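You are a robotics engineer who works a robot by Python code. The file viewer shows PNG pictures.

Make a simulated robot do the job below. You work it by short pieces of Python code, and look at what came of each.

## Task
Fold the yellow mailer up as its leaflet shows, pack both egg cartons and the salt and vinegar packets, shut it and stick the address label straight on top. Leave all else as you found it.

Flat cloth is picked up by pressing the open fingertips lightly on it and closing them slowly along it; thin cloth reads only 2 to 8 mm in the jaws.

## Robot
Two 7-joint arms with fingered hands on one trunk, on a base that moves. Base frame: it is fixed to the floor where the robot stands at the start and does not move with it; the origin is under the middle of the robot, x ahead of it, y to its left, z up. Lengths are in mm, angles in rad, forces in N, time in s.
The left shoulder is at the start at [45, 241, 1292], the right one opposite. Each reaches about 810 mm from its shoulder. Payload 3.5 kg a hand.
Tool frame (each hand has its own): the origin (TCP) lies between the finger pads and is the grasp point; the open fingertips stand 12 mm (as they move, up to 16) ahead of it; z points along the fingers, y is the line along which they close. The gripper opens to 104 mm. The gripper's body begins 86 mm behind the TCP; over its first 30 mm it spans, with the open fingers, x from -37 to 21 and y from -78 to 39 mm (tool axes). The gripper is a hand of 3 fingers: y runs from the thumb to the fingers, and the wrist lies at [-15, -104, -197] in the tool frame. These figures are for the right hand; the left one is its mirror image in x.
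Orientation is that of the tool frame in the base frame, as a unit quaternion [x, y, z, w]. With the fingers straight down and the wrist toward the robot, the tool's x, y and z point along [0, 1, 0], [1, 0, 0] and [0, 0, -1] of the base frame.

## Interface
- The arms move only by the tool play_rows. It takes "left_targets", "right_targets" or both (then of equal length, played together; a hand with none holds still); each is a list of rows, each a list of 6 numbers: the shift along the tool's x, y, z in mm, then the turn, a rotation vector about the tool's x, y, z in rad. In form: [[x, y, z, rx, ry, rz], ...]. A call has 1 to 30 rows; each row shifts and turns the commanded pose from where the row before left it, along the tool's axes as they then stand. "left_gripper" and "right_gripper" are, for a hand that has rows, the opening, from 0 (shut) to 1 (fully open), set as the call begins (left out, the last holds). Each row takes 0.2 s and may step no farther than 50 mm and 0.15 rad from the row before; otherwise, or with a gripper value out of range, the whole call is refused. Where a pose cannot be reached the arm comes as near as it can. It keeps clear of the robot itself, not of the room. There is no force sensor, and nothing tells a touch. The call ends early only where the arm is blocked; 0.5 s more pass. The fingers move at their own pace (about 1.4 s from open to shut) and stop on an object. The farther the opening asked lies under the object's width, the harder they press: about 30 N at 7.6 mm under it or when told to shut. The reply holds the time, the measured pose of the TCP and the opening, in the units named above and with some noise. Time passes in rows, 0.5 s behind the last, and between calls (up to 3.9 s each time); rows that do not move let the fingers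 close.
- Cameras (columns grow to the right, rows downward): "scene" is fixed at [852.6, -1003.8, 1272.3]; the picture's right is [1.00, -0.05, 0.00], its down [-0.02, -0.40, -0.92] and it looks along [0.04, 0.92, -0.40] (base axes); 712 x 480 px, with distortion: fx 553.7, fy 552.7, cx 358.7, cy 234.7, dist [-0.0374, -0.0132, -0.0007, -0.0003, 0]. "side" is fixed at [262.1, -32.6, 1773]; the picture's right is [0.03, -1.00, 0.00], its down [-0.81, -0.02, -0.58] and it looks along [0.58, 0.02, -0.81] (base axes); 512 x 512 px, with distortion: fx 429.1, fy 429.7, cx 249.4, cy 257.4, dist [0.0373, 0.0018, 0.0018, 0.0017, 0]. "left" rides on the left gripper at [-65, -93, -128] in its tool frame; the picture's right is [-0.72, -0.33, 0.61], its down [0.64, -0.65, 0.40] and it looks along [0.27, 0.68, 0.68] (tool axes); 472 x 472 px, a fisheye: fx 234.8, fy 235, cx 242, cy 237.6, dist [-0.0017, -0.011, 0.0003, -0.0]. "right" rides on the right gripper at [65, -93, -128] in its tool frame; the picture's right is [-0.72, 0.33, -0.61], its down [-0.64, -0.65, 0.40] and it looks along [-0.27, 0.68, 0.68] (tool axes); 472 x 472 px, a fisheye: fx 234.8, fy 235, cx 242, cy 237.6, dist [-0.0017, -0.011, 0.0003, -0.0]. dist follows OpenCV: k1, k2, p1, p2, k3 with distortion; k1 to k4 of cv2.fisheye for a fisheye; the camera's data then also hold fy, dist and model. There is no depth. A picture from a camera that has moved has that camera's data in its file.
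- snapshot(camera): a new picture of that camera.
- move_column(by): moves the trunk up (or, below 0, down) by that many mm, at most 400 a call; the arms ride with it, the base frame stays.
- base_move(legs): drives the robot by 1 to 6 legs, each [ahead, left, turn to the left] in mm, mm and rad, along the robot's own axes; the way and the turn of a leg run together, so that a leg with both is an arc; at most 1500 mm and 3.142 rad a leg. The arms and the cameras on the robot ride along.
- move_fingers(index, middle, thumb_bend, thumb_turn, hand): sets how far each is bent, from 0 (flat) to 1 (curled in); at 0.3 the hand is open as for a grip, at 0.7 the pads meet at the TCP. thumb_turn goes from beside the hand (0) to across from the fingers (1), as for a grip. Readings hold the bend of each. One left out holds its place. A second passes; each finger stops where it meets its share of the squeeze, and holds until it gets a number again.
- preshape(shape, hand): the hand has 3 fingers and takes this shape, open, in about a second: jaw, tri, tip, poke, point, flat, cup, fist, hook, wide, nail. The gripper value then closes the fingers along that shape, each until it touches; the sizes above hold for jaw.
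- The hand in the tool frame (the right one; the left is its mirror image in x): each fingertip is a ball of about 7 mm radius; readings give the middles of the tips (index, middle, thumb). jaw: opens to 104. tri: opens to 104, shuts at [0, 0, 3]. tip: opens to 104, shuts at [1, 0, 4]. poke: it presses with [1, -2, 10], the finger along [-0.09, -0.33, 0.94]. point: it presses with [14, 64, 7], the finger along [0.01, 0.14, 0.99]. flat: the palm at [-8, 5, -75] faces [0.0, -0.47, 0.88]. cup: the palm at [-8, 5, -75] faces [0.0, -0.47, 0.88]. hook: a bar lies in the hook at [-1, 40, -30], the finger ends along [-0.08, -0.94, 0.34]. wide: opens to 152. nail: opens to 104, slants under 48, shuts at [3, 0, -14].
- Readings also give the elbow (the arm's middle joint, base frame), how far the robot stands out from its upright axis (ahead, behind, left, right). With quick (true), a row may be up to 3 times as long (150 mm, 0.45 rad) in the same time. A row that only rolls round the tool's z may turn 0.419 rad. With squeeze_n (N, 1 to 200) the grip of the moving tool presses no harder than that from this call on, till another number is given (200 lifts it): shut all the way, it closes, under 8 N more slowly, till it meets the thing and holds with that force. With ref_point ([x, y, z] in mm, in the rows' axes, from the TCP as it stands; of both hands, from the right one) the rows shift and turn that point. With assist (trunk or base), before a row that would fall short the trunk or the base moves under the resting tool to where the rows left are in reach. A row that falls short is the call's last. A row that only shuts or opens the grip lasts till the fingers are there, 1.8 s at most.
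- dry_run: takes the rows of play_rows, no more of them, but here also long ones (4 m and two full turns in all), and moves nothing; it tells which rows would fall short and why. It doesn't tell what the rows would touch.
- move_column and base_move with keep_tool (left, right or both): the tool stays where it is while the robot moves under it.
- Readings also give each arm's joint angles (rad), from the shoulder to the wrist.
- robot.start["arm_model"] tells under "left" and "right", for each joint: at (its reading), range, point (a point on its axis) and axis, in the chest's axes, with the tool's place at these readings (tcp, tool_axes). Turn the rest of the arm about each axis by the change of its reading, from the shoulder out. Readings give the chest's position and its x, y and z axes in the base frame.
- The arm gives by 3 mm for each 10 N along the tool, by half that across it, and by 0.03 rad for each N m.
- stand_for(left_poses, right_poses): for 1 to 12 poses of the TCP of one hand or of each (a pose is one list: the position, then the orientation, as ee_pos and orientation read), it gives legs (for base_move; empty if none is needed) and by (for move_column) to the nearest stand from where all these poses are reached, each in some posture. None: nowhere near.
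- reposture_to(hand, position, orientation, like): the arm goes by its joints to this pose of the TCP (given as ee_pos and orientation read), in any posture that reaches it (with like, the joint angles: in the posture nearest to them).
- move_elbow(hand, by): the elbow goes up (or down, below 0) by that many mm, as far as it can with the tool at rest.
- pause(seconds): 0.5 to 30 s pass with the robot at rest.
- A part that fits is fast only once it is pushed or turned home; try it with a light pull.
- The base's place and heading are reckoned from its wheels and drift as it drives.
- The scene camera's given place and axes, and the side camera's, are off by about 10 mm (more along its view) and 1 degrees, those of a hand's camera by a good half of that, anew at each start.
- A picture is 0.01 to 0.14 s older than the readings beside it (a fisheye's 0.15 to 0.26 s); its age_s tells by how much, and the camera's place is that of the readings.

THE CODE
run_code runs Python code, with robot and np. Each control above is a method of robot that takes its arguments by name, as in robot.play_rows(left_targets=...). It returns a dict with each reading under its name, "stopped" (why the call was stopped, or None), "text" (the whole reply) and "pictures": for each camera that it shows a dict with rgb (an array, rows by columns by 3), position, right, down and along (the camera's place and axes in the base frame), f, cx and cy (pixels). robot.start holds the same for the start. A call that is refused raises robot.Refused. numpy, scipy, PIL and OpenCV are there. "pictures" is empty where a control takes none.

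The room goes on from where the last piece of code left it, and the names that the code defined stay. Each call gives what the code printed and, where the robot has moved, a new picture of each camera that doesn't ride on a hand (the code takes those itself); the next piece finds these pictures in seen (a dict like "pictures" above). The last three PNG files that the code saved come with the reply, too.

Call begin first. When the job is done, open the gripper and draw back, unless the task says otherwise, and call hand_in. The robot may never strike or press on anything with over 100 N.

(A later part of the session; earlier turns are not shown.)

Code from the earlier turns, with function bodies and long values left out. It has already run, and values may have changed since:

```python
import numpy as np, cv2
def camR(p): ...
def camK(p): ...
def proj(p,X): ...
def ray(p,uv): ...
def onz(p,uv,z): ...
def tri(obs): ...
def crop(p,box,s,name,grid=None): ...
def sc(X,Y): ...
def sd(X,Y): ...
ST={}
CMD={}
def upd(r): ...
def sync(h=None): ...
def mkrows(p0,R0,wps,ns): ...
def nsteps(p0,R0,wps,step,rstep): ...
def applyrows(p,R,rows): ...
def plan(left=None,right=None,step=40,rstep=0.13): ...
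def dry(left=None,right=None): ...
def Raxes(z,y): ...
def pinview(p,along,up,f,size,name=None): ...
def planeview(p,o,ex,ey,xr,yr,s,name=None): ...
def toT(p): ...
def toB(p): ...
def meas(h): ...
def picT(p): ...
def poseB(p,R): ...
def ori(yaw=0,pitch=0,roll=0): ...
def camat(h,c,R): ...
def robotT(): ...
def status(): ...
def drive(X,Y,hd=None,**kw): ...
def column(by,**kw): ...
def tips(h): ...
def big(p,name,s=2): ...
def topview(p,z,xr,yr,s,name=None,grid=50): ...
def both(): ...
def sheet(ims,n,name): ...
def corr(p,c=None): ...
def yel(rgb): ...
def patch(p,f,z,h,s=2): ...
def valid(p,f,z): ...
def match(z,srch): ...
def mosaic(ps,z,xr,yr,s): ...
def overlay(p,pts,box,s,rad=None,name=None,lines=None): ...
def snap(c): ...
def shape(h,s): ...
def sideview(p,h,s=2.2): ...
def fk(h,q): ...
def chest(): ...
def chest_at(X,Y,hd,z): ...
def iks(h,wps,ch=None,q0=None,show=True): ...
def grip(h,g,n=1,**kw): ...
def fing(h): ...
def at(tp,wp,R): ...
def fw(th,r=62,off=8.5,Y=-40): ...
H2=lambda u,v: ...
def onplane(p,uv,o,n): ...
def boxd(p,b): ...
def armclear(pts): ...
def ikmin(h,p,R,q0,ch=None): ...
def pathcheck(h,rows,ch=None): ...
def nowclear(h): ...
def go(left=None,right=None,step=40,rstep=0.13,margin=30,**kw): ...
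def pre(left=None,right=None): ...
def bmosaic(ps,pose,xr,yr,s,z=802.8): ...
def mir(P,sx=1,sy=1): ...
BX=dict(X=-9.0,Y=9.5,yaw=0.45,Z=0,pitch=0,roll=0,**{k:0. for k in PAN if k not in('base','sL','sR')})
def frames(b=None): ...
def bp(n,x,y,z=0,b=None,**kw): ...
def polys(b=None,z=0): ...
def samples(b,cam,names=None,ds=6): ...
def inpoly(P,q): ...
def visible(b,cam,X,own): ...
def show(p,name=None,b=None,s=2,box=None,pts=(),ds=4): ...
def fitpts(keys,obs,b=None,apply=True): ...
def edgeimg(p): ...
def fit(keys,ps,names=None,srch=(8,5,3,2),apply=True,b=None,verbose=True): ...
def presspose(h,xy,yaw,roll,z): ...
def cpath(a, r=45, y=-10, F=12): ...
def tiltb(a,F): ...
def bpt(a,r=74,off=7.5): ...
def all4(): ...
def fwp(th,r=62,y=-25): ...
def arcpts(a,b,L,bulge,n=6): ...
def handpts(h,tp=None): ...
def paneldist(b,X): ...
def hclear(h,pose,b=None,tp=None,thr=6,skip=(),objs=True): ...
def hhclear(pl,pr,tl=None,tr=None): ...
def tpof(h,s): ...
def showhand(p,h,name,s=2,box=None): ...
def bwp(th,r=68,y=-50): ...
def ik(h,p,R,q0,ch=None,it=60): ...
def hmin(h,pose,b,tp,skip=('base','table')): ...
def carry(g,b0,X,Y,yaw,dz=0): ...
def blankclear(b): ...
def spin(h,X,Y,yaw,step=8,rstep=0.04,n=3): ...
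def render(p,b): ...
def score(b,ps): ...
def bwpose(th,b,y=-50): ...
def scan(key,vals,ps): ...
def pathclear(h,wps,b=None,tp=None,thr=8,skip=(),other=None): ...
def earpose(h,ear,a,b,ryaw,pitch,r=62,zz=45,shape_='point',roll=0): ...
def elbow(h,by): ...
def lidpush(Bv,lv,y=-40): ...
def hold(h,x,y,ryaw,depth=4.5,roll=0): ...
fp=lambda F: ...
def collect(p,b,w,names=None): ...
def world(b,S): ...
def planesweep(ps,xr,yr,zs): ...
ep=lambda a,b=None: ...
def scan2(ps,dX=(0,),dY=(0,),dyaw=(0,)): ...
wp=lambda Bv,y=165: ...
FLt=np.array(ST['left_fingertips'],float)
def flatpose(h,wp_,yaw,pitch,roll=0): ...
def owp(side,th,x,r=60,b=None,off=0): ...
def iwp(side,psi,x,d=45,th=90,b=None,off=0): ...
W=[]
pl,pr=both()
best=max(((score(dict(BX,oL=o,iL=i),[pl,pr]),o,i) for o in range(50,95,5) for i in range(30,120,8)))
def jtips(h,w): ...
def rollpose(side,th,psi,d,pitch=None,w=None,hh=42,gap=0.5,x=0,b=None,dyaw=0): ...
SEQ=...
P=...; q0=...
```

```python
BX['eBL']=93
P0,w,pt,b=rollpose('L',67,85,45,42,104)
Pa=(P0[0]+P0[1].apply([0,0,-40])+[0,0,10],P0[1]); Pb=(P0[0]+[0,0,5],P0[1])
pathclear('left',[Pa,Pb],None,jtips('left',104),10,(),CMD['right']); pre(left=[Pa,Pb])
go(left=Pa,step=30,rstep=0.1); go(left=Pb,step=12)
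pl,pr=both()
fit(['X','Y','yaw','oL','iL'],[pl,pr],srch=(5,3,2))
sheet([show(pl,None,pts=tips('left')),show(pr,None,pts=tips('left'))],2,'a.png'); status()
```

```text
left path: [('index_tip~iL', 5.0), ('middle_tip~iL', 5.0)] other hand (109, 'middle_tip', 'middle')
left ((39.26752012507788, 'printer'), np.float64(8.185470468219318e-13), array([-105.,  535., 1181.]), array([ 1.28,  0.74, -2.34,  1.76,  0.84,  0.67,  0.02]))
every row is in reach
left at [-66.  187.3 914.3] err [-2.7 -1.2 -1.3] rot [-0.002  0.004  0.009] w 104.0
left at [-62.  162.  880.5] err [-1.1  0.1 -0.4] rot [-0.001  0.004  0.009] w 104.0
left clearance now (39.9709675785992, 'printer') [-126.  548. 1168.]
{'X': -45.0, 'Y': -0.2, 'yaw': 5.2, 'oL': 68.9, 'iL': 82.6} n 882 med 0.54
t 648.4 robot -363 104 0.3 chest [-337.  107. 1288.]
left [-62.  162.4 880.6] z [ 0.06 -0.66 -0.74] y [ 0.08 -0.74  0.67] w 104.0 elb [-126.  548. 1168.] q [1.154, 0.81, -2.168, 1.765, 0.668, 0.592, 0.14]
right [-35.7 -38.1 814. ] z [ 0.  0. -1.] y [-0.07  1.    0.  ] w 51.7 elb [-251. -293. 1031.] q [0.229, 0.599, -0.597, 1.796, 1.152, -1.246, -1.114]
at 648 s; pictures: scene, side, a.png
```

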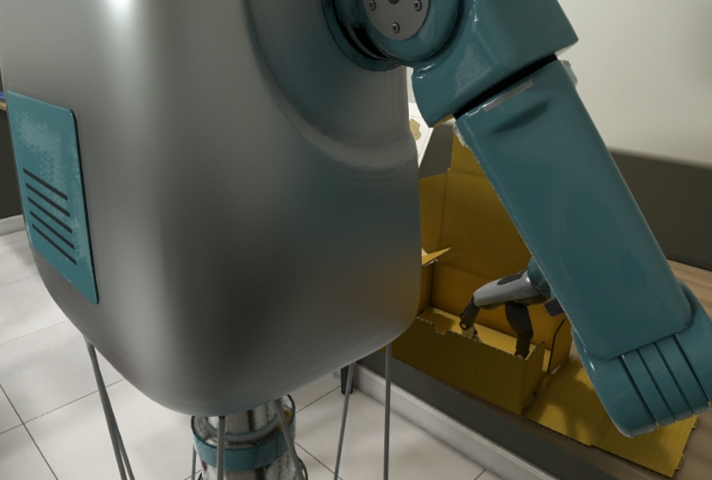

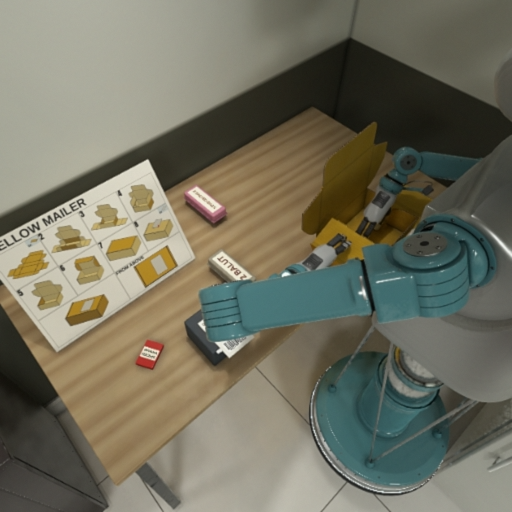

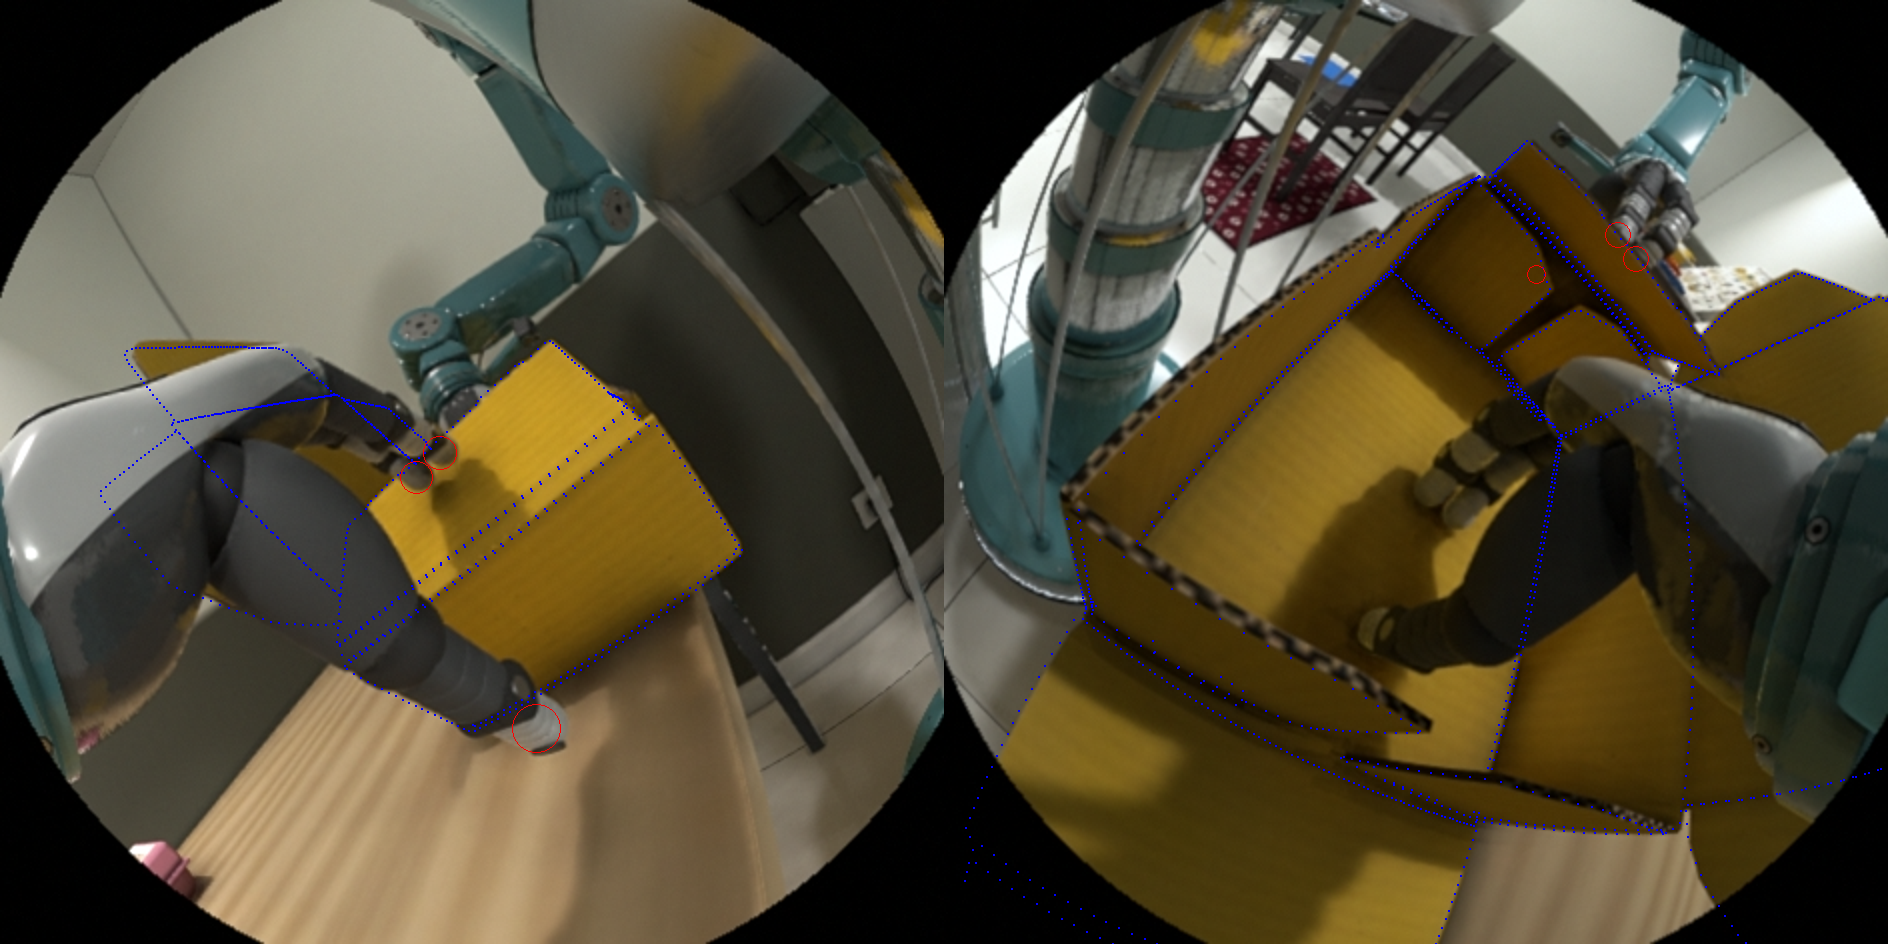

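```python
def runroll(side,seq,verbose=True,sq=30,**kw):
    h='left' if side=='L' else 'right'
    for s_ in seq:
        P,w,pt,b=rollpose(side,*s_,**kw)
        go(**{h:P,h[0]+'g':float(np.clip(w/104,0,1))},step=8,rstep=0.06,quiet=True,squeeze_n=sq)
        if verbose: print(s_,'w',round(w,1),ST[h+'_width'],'err',(meas(h)[0]-P[0]).round(1))
    return b
BX['Y']=-0.8;BX['X']=-45.3
b=runroll('L',[(70,85,45,42,98),(74,86,45,41,91),(78,86,45,40,85),(82,87,45,39,79),(86,88,45,39,73),(89,90,44,40,68),(90,94,44),(90,103,43),(90,112,42),(90,120,42),(90,128,42),(90,135,42)])
pl,pr=both(); BX.update(oL=90,iL=133)
fit(['X','Y','yaw','F','B','oL','iL'],[pl,pr],srch=(6,4,3,2))
sheet([show(pl,None,pts=tips('left')),show(pr,None,pts=tips('left'))],2,'a.png')
```

```text
left clearance now (39.26903386427827, 'printer') [-124.  544. 1162.]
(70, 85, 45, 42, 98) w 98 94.3 err [-1.5 -0.6 -0.9]
left clearance now (48.47719056754633, 'printer') [-125.  540. 1161.]
(74, 86, 45, 41, 91) w 91 90.8 err [-2.8  0.3 -0.2]
left clearance now (58.76247825993033, 'printer') [-118.  537. 1156.]
(78, 86, 45, 40, 85) w 85 83.6 err [-1.4 -0.  -0.7]
(82, 87, 45, 39, 79) w 79 75.9 err [-1.3 -2.1 -0.1]
(86, 88, 45, 39, 73) w 73 66.0 err [ 0.1 -1.4 -0.5]
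(89, 90, 44, 40, 68) w 68 67.3 err [-1.7 -1.5  0.9]
(90, 94, 44) w 62.0 58.8 err [-0.6 -1.5 -1. ]
(90, 103, 43) w 57.3 56.9 err [-1.2 -1.3  0.6]
(90, 112, 42) w 52.2 50.0 err [-0.3 -1.2  0.1]
(90, 120, 42) w 48.0 47.9 err [-0.7 -0.6  1.3]
(90, 128, 42) w 43.5 40.9 err [-1.5 -0.  -0. ]
(90, 135, 42) w 39.4 38.6 err [-1.4 -1.3  0.4]
{'X': -45.1, 'Y': 0.7, 'yaw': 5.2, 'F': 87.7, 'B': 87.1, 'oL': 91.1, 'iL': 136.5} n 1023 med 0.48
at 661 s; pictures: scene, side, a.png
```

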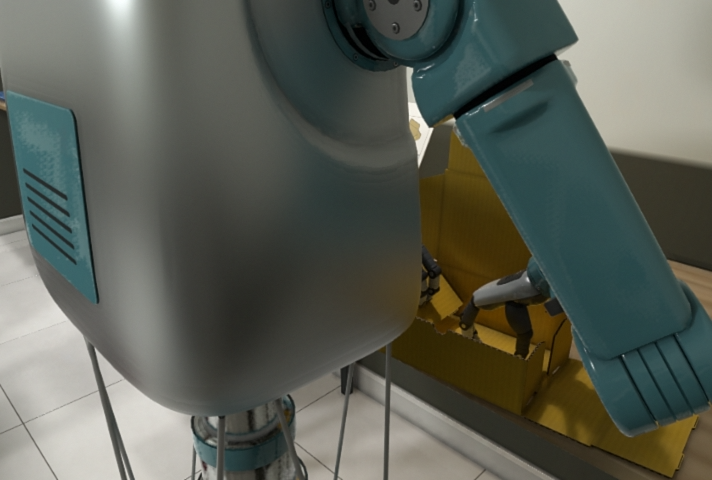

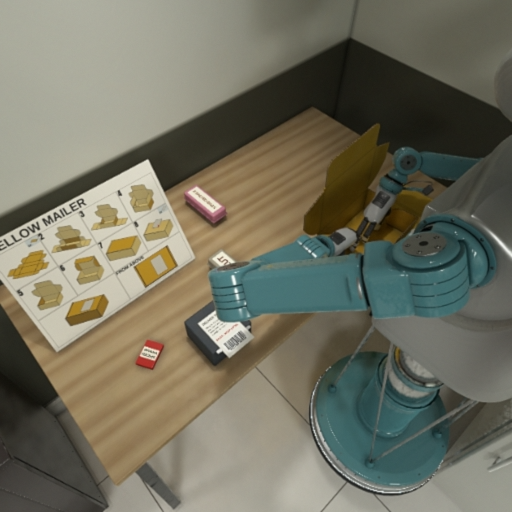

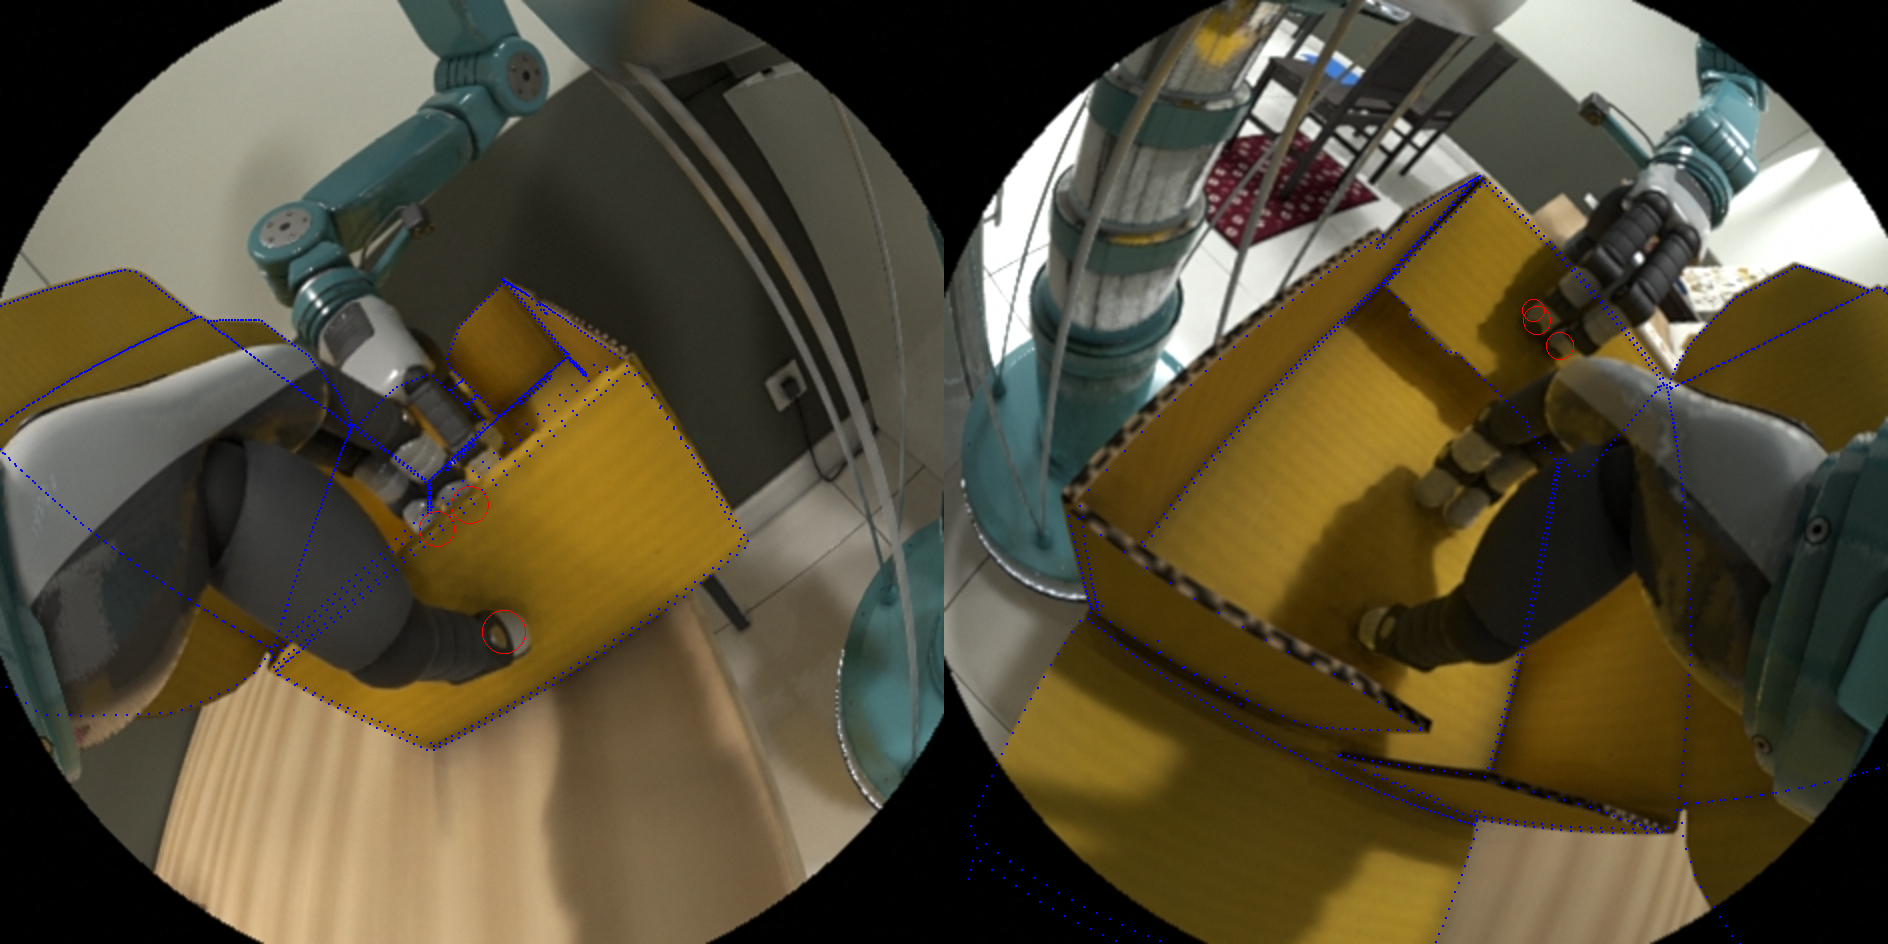

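```python
BX['Y']=0.0
b=runroll('L',[(90,143,43),(90,150,44),(90,157,45),(90,164,46)],hh=39)
pl,pr=both(); BX.update(oL=90,iL=163)
fit(['X','Y','yaw','F','B','oL','iL'],[pl,pr],srch=(5,3,2))
sheet([show(pl,None,pts=tips('left')),show(pr,None,pts=tips('left'))],2,'a.png')
crop(pr,(190,70,380,260),5,'b.png'); print(ST['left_fingertips'])
```

```text
(90, 143, 43) w 35.7 35.6 err [-1.  -0.8  0.7]
(90, 150, 44) w 31.2 30.4 err [-1.6 -0.1 -0.3]
(90, 157, 45) w 26.5 24.9 err [-1.2  0.5  0.2]
(90, 164, 46) w 21.6 21.8 err [-0.9 -1.2  2. ]
{'X': -45.1, 'Y': 0.4, 'yaw': 5.3, 'F': 88.2, 'B': 87.1, 'oL': 92.1, 'iL': 160.4} n 1086 med 0.53
[[-5.9, 16.3, 4.7], [11.2, 18.0, 3.3], [0.0, -17.5, 2.7]]
at 665 s; pictures: scene, side, a.png, b.png
```

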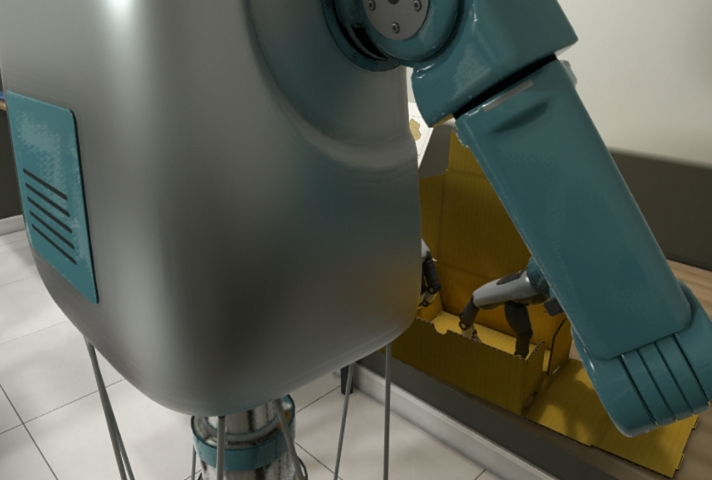

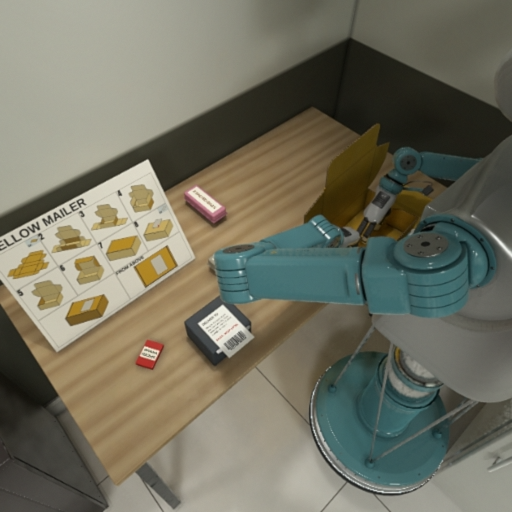

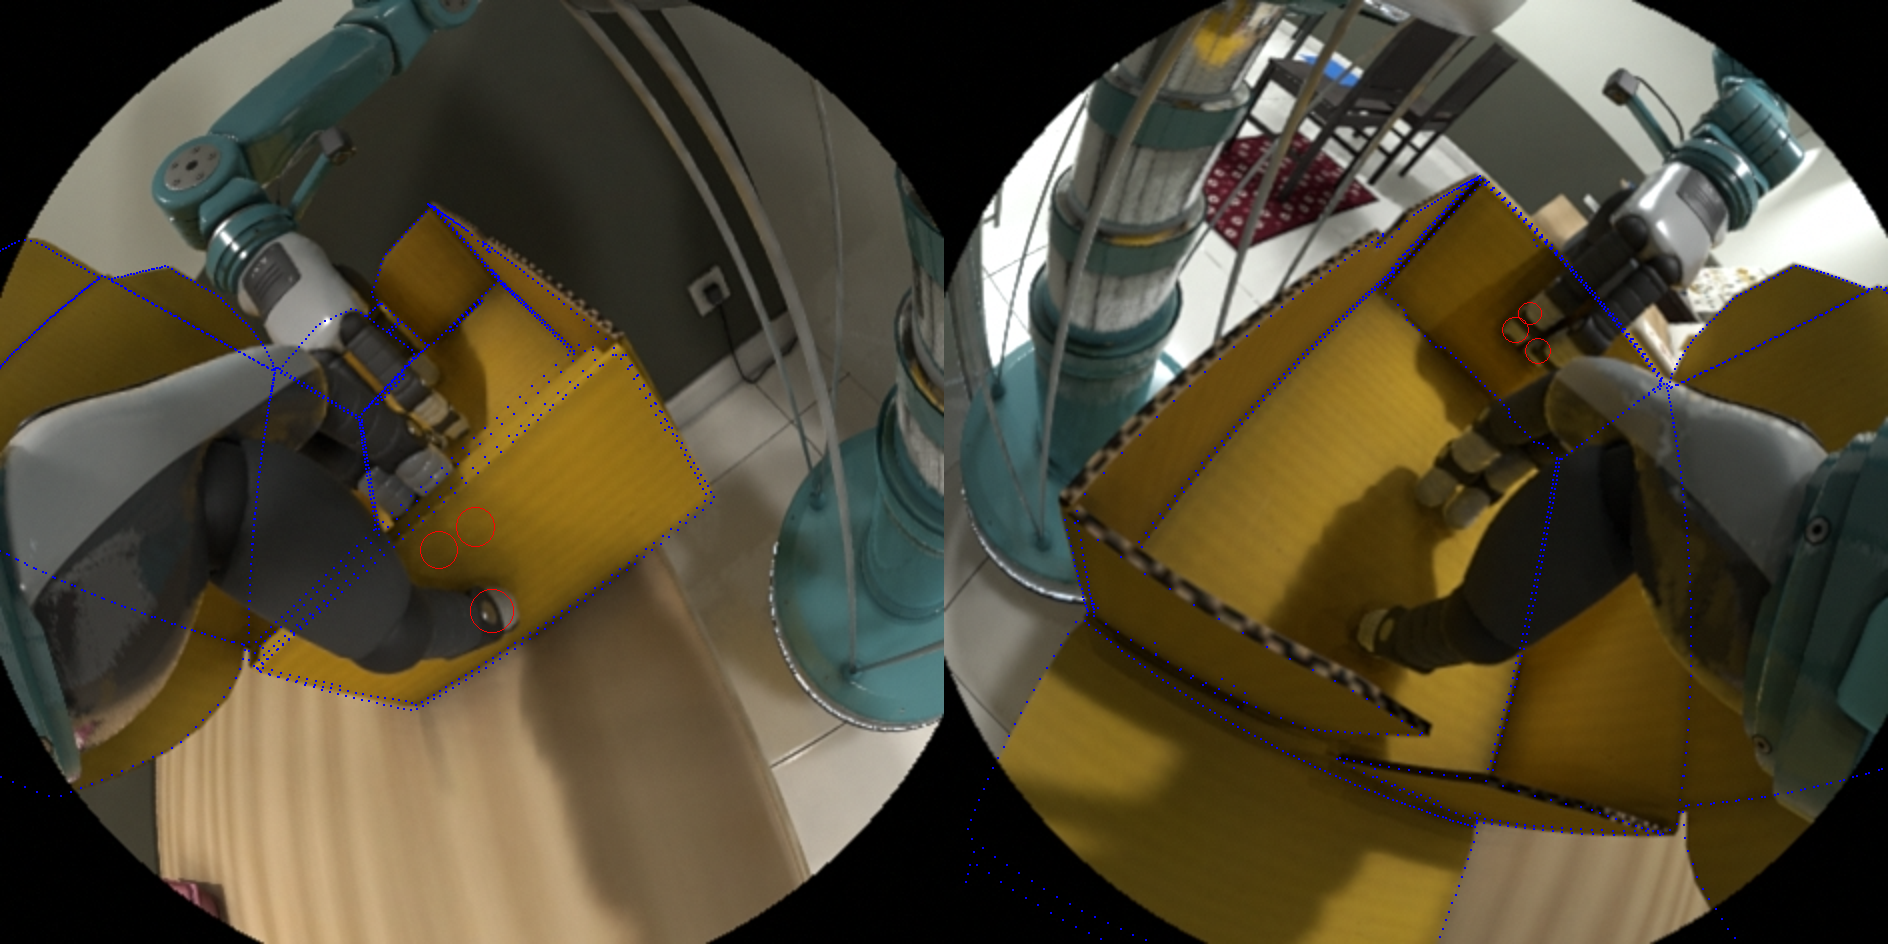

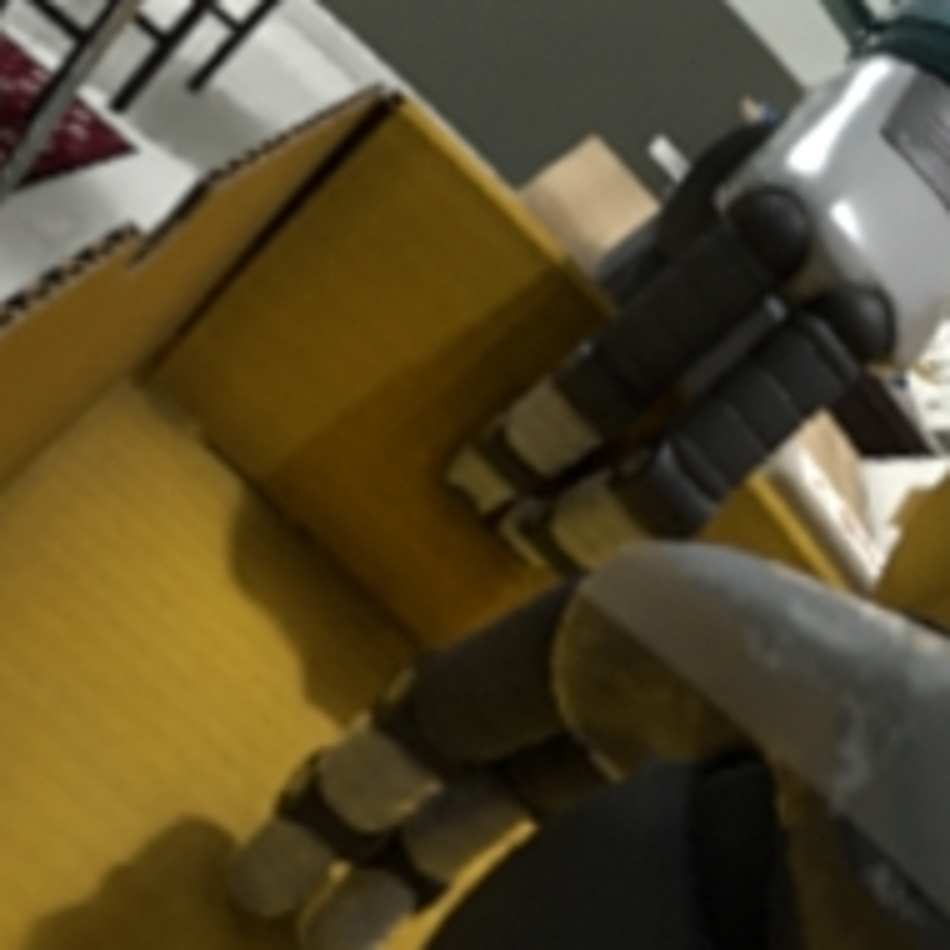

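```python
b=runroll('L',[(90,170,46),(90,176,46)],hh=37,gap=0,sq=20)
P,w,pt,b=rollpose('L',90,180,46,hh=37,gap=0)
go(left=P,lg=0.0,step=5,squeeze_n=20); grip('left',0.0,4,squeeze_n=20)
print(ST['left_width'],ST['left_fingertips'])
pl,pr=both(); BX.update(oL=90,iL=178)
fit(['X','Y','yaw','F','B','oL','iL'],[pl,pr],srch=(5,3,2))
sheet([show(pl,None,pts=tips('left')),show(pr,None,pts=tips('left'))],2,'a.png')
crop(pr,(190,70,380,260),5,'b.png')
```

```text
(90, 170, 46) w 16.7 22.0 err [-1.8 -2.6  2. ]
(90, 176, 46) w 12.0 20.6 err [-2.  -4.2  3. ]
left at [-57.4 113.3 844.8] err [-1.3 -6.   2.9] rot [-0.02  -0.005  0.005] w 20.5
20.4 [[-5.2, 16.1, 2.6], [11.0, 16.0, 2.7], [1.2, -15.9, 1.7]]
{'X': -44.8, 'Y': 0.7, 'yaw': 5.3, 'F': 87.9, 'B': 87.1, 'oL': 90.9, 'iL': 172.7} n 1102 med 0.5
at 670 s; pictures: scene, side, a.png, b.png
```

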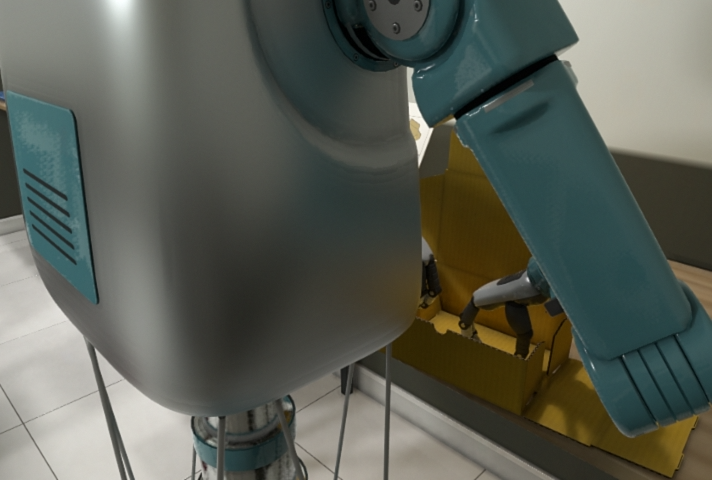

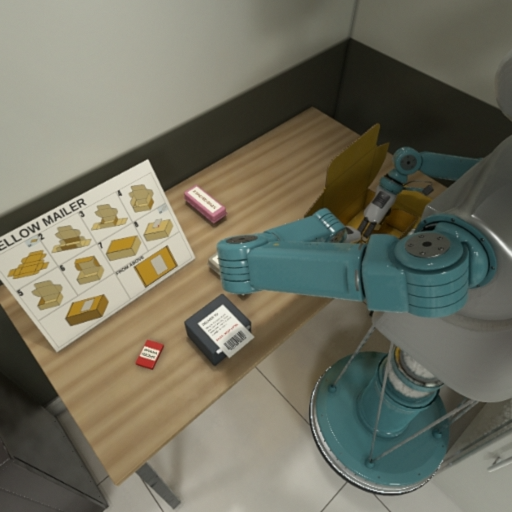

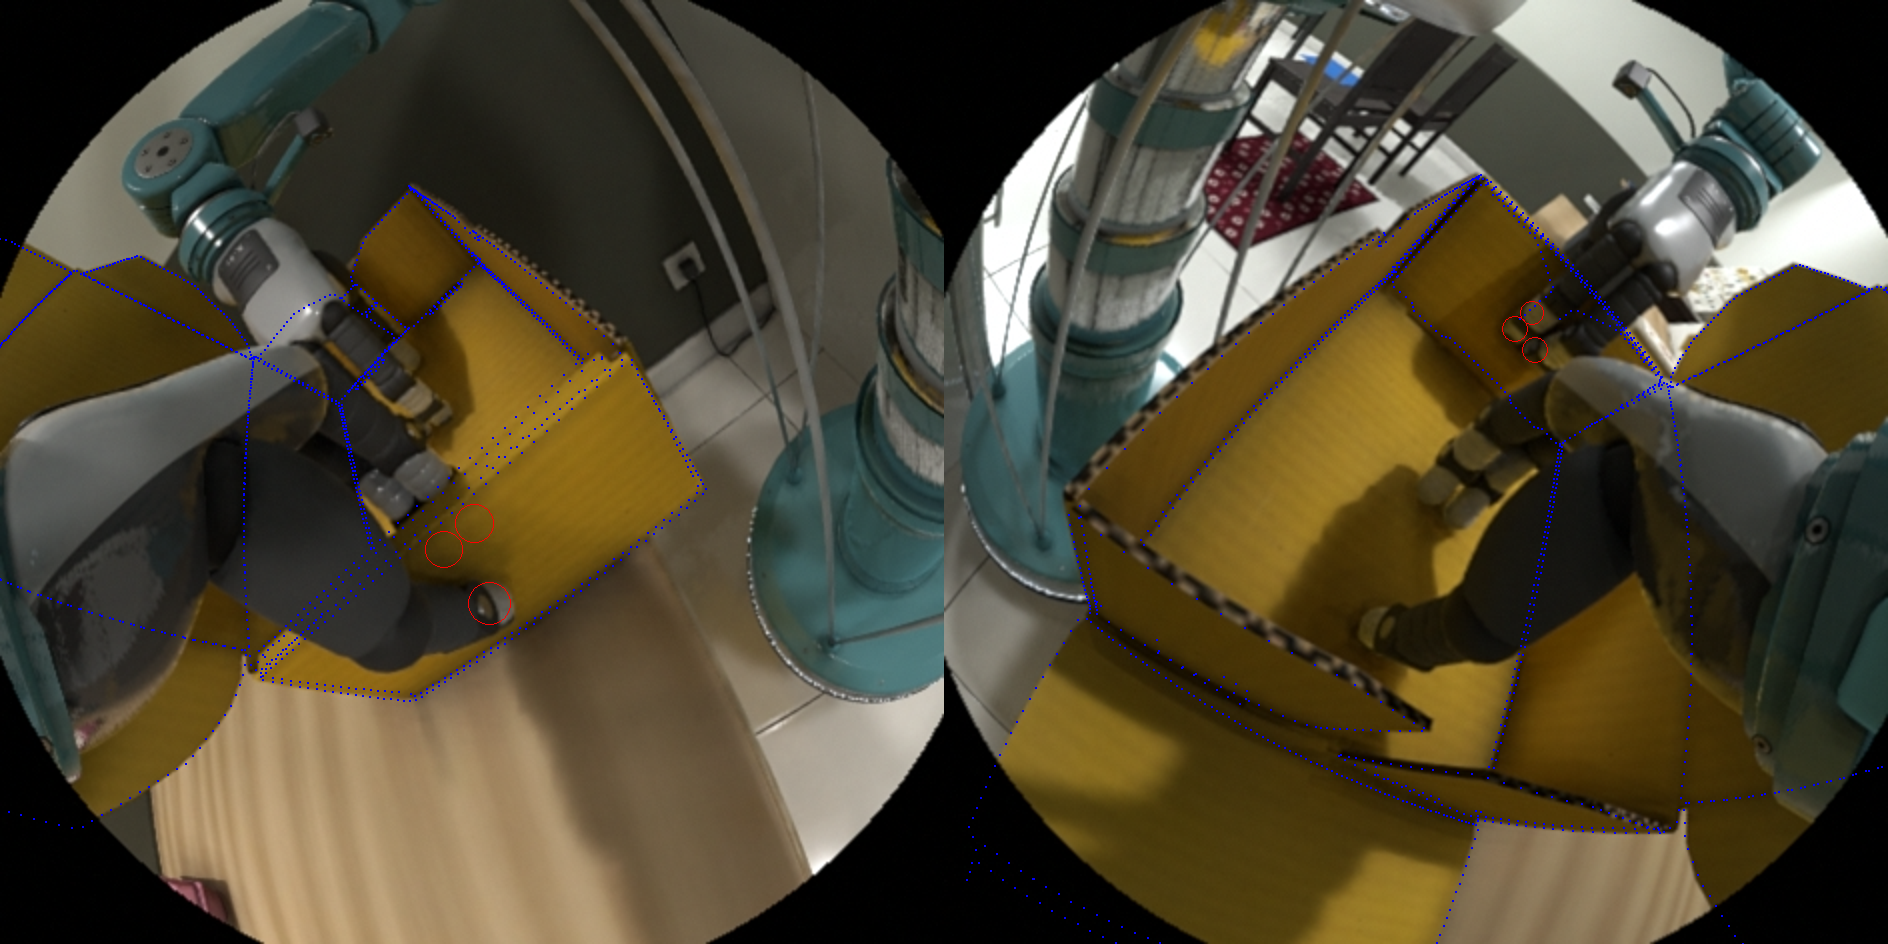

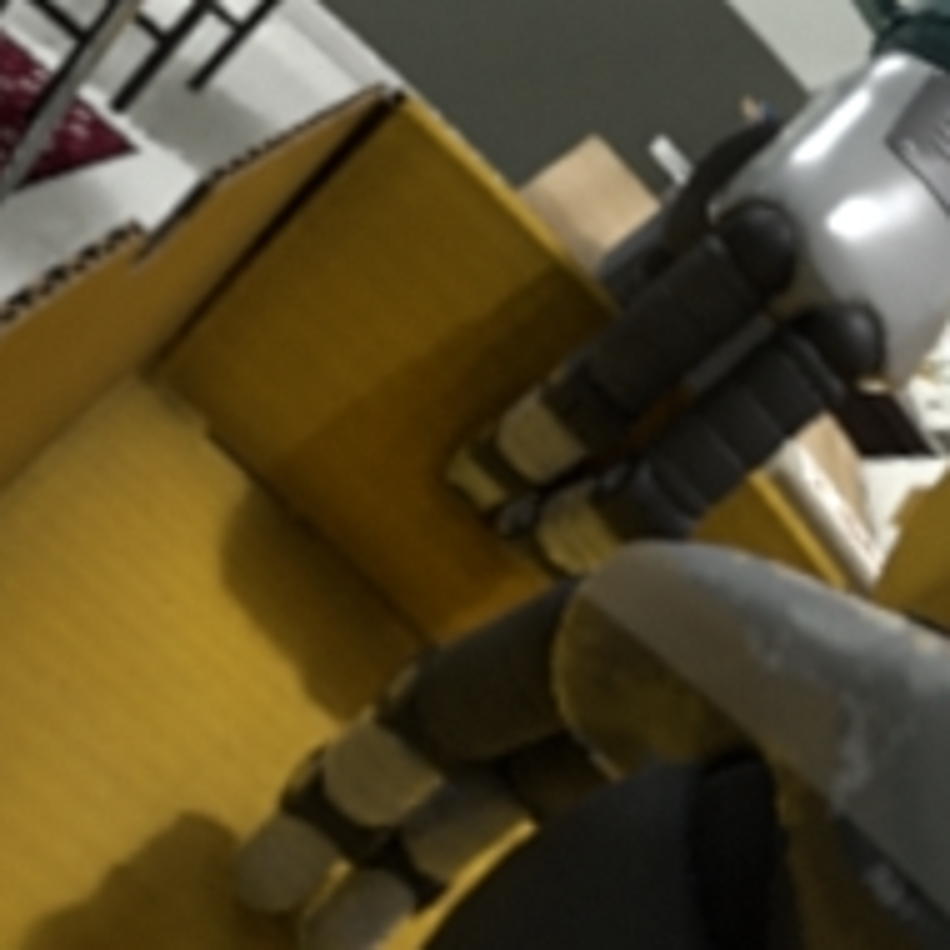

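```python
b=runroll('L',[(90,158,46)],hh=38,gap=1.0,sq=20)
for d,hh in ((54,31),(63,23)):
    P,w,pt,b=rollpose('L',90,157,d,hh=hh,gap=1.0)
    print(w,pt,hclear('left',P,b,jtips('left',w),thr=8))
    go(left=P,lg=w/104,step=5,squeeze_n=20)
print(ST['left_width'],tips('left'))
pl,pr=both()
sheet([show(pl,None,pts=tips('left'),b=b),show(pr,None,pts=tips('left'),b=b)],2,'a.png')
crop(pr,(190,70,380,260),5,'b.png')
```

```text
(90, 158, 46) w 26.7 26.9 err [-1.8 -0.  -0.7]
30.483567271514943 7.585567172109931 index_tip~iL:-0 middle_tip~iL:0 thumb_tip~oL:1 index_d~iL:8
left at [-56.4 111.1 838.7] err [-1.4  0.4 -0.8] rot [-0.002 -0.001  0.011] w 28.7
33.93744436305611 6.720645835107974 index_tip~iL:-0 middle_tip~iL:-0 thumb_tip~oL:1 index_d~iL:8
left at [-56.  109.5 831.1] err [-1.1  0.6 -0.2] rot [-0.002 -0.001  0.006] w 34.6
34.6 [[-59.76   86.747 829.425]
 [-42.26   87.589 830.556]
 [-57.735 131.579 826.939]]
at 674 s; pictures: scene, side, a.png, b.png
```

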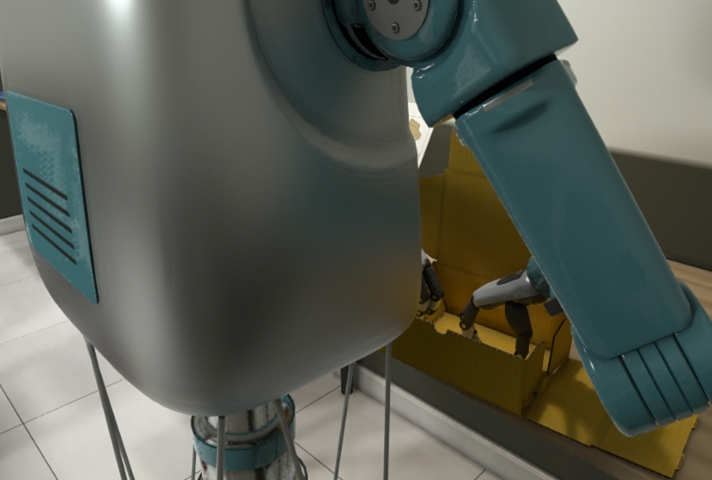

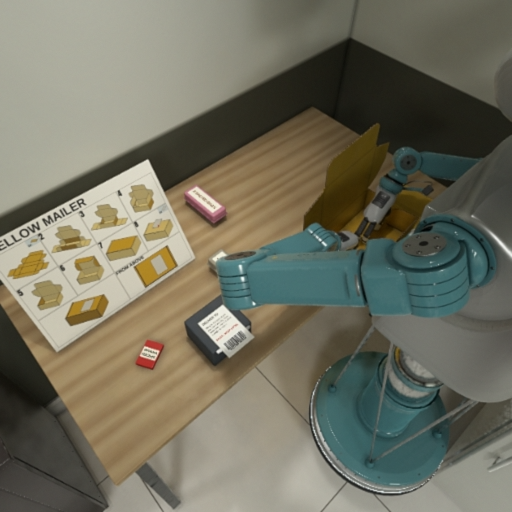

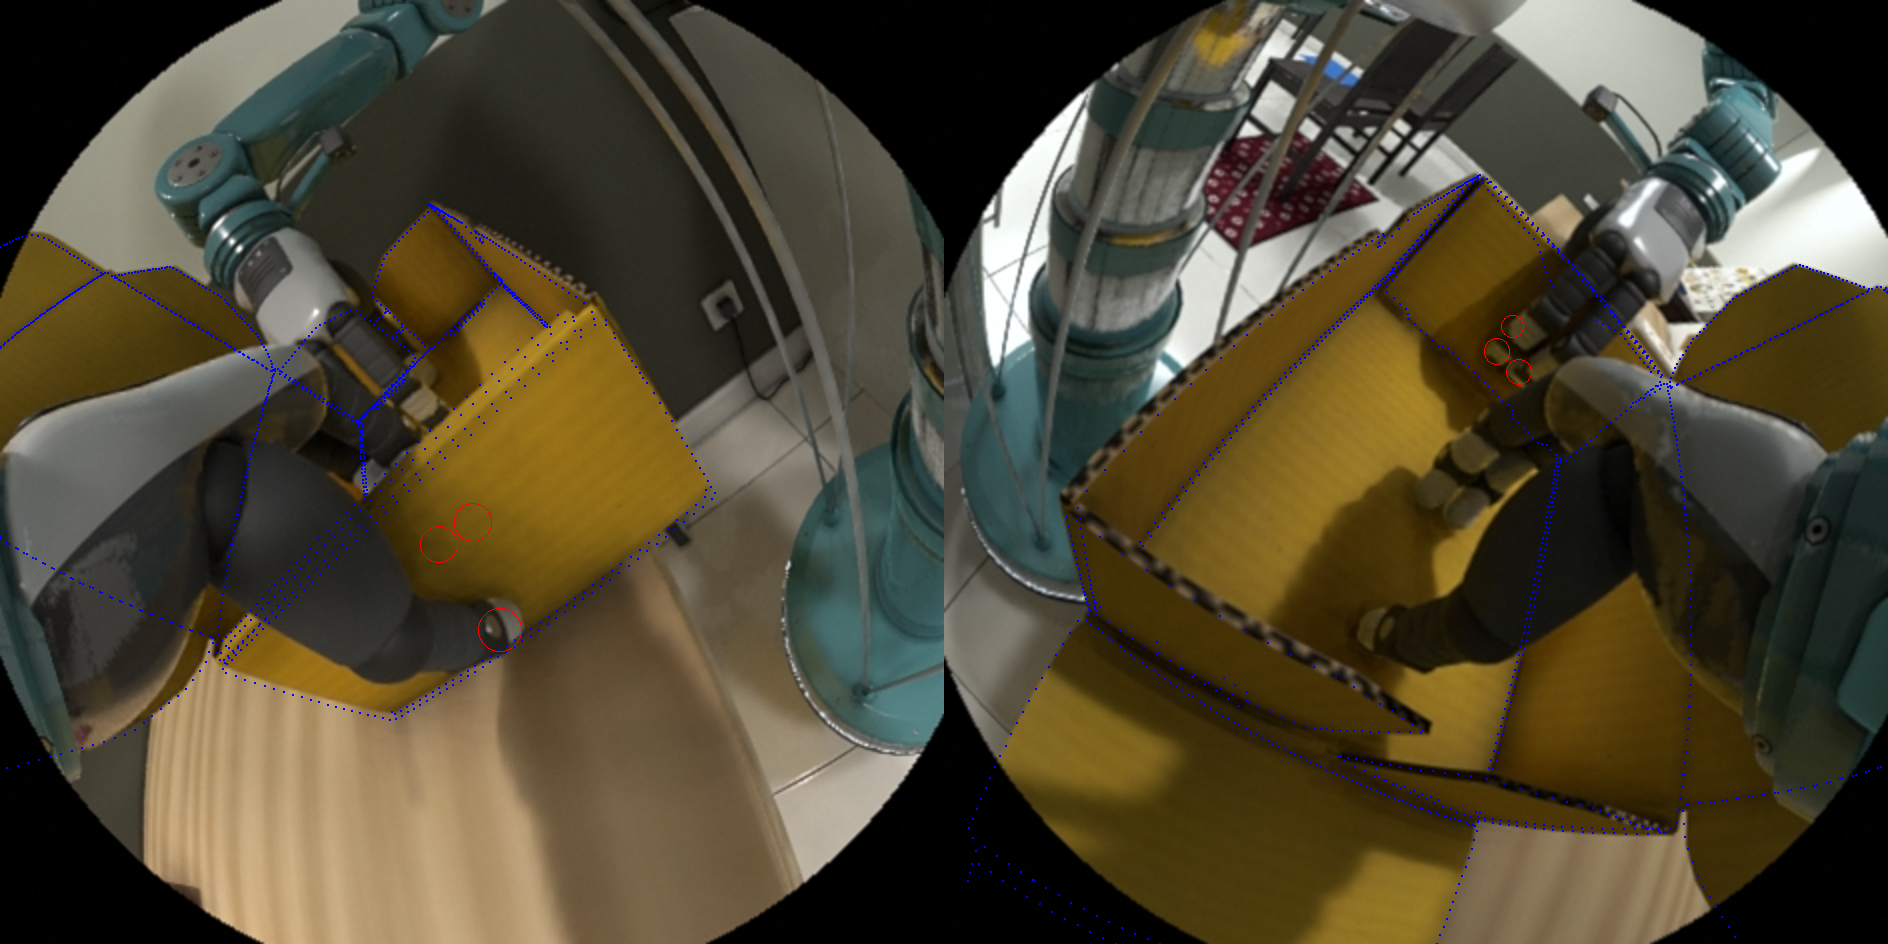

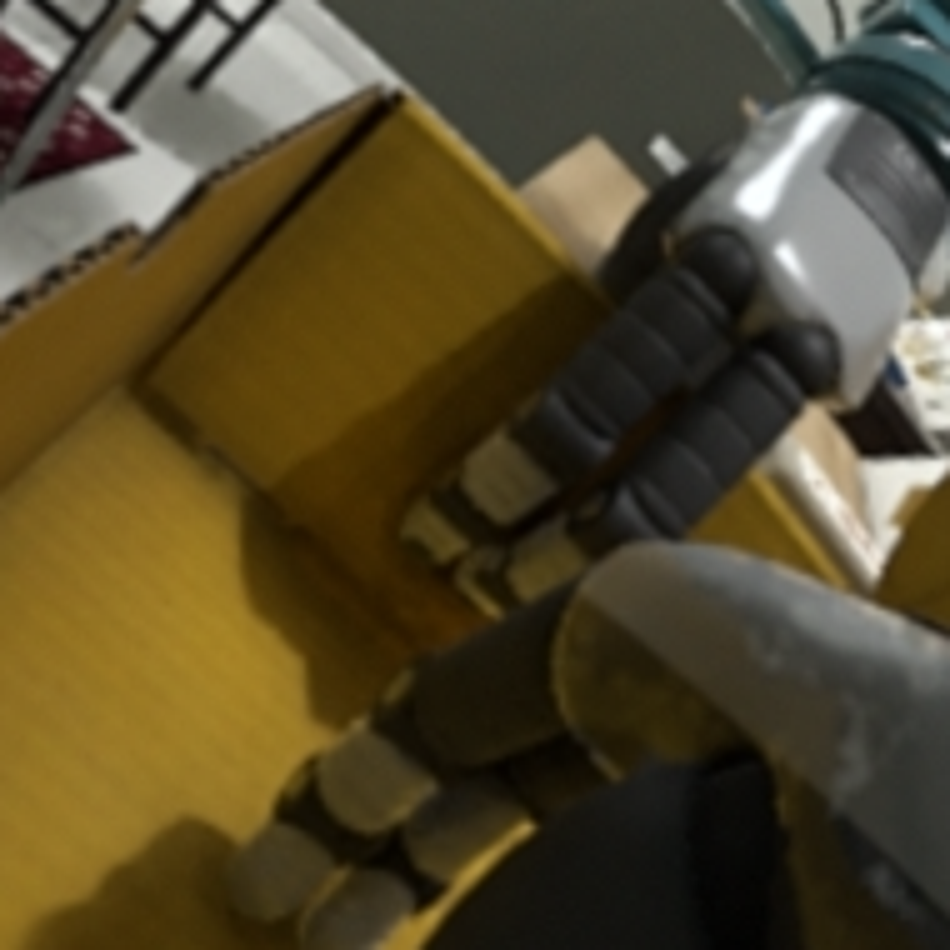

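```python
def thumbpose(side,w,pitch,hh=23,gap=0,x=0,th=90):
    h='left' if side=='L' else 'right'; s=1 if side=='L' else -1
    t,_=owp(side,th,x,hh,off=gap); return at([0,-w/2-7.5,3],t,ori(BX['yaw']-90*s,pitch))
for w,pt in ((27,5),(21,7),(15,9),(9,11)):
    P=thumbpose('L',w,pt,hh=23.5,gap=0)
    go(left=P,lg=max(0,(w-1))/104,step=5,rstep=0.04,squeeze_n=30,quiet=True)
    print(w,ST['left_width'],(meas('left')[0]-P[0]).round(1),ST['left_fingertips'])
    if ST['left_width']>w+7: break
pl,pr=both()
crop(pr,(190,70,380,260),5,'b.png'); big(pl,'a.png'); print(ST['left_width'])
```

```text
27 27.7 [-0.3  1.6 -1.3] [[-4.3, 18.0, 2.7], [10.9, 16.8, 2.4], [-0.6, -17.1, 2.3]]
21 24.9 [-0.6  0.7  0.5] [[-6.0, 17.7, 3.4], [11.7, 19.0, 2.9], [-0.1, -15.9, 2.7]]
15 19.3 [-2.1  0.2 -0.4] [[-3.6, 12.5, 2.4], [11.2, 14.3, 1.7], [1.5, -12.6, 0.8]]
9 10.2 [-1.1 -1.2 -2.2] [[-8.2, 9.6, 3.1], [11.0, 11.0, 3.7], [-1.0, -8.1, 1.5]]
10.1
at 678 s; pictures: scene, side, b.png, a.png
```

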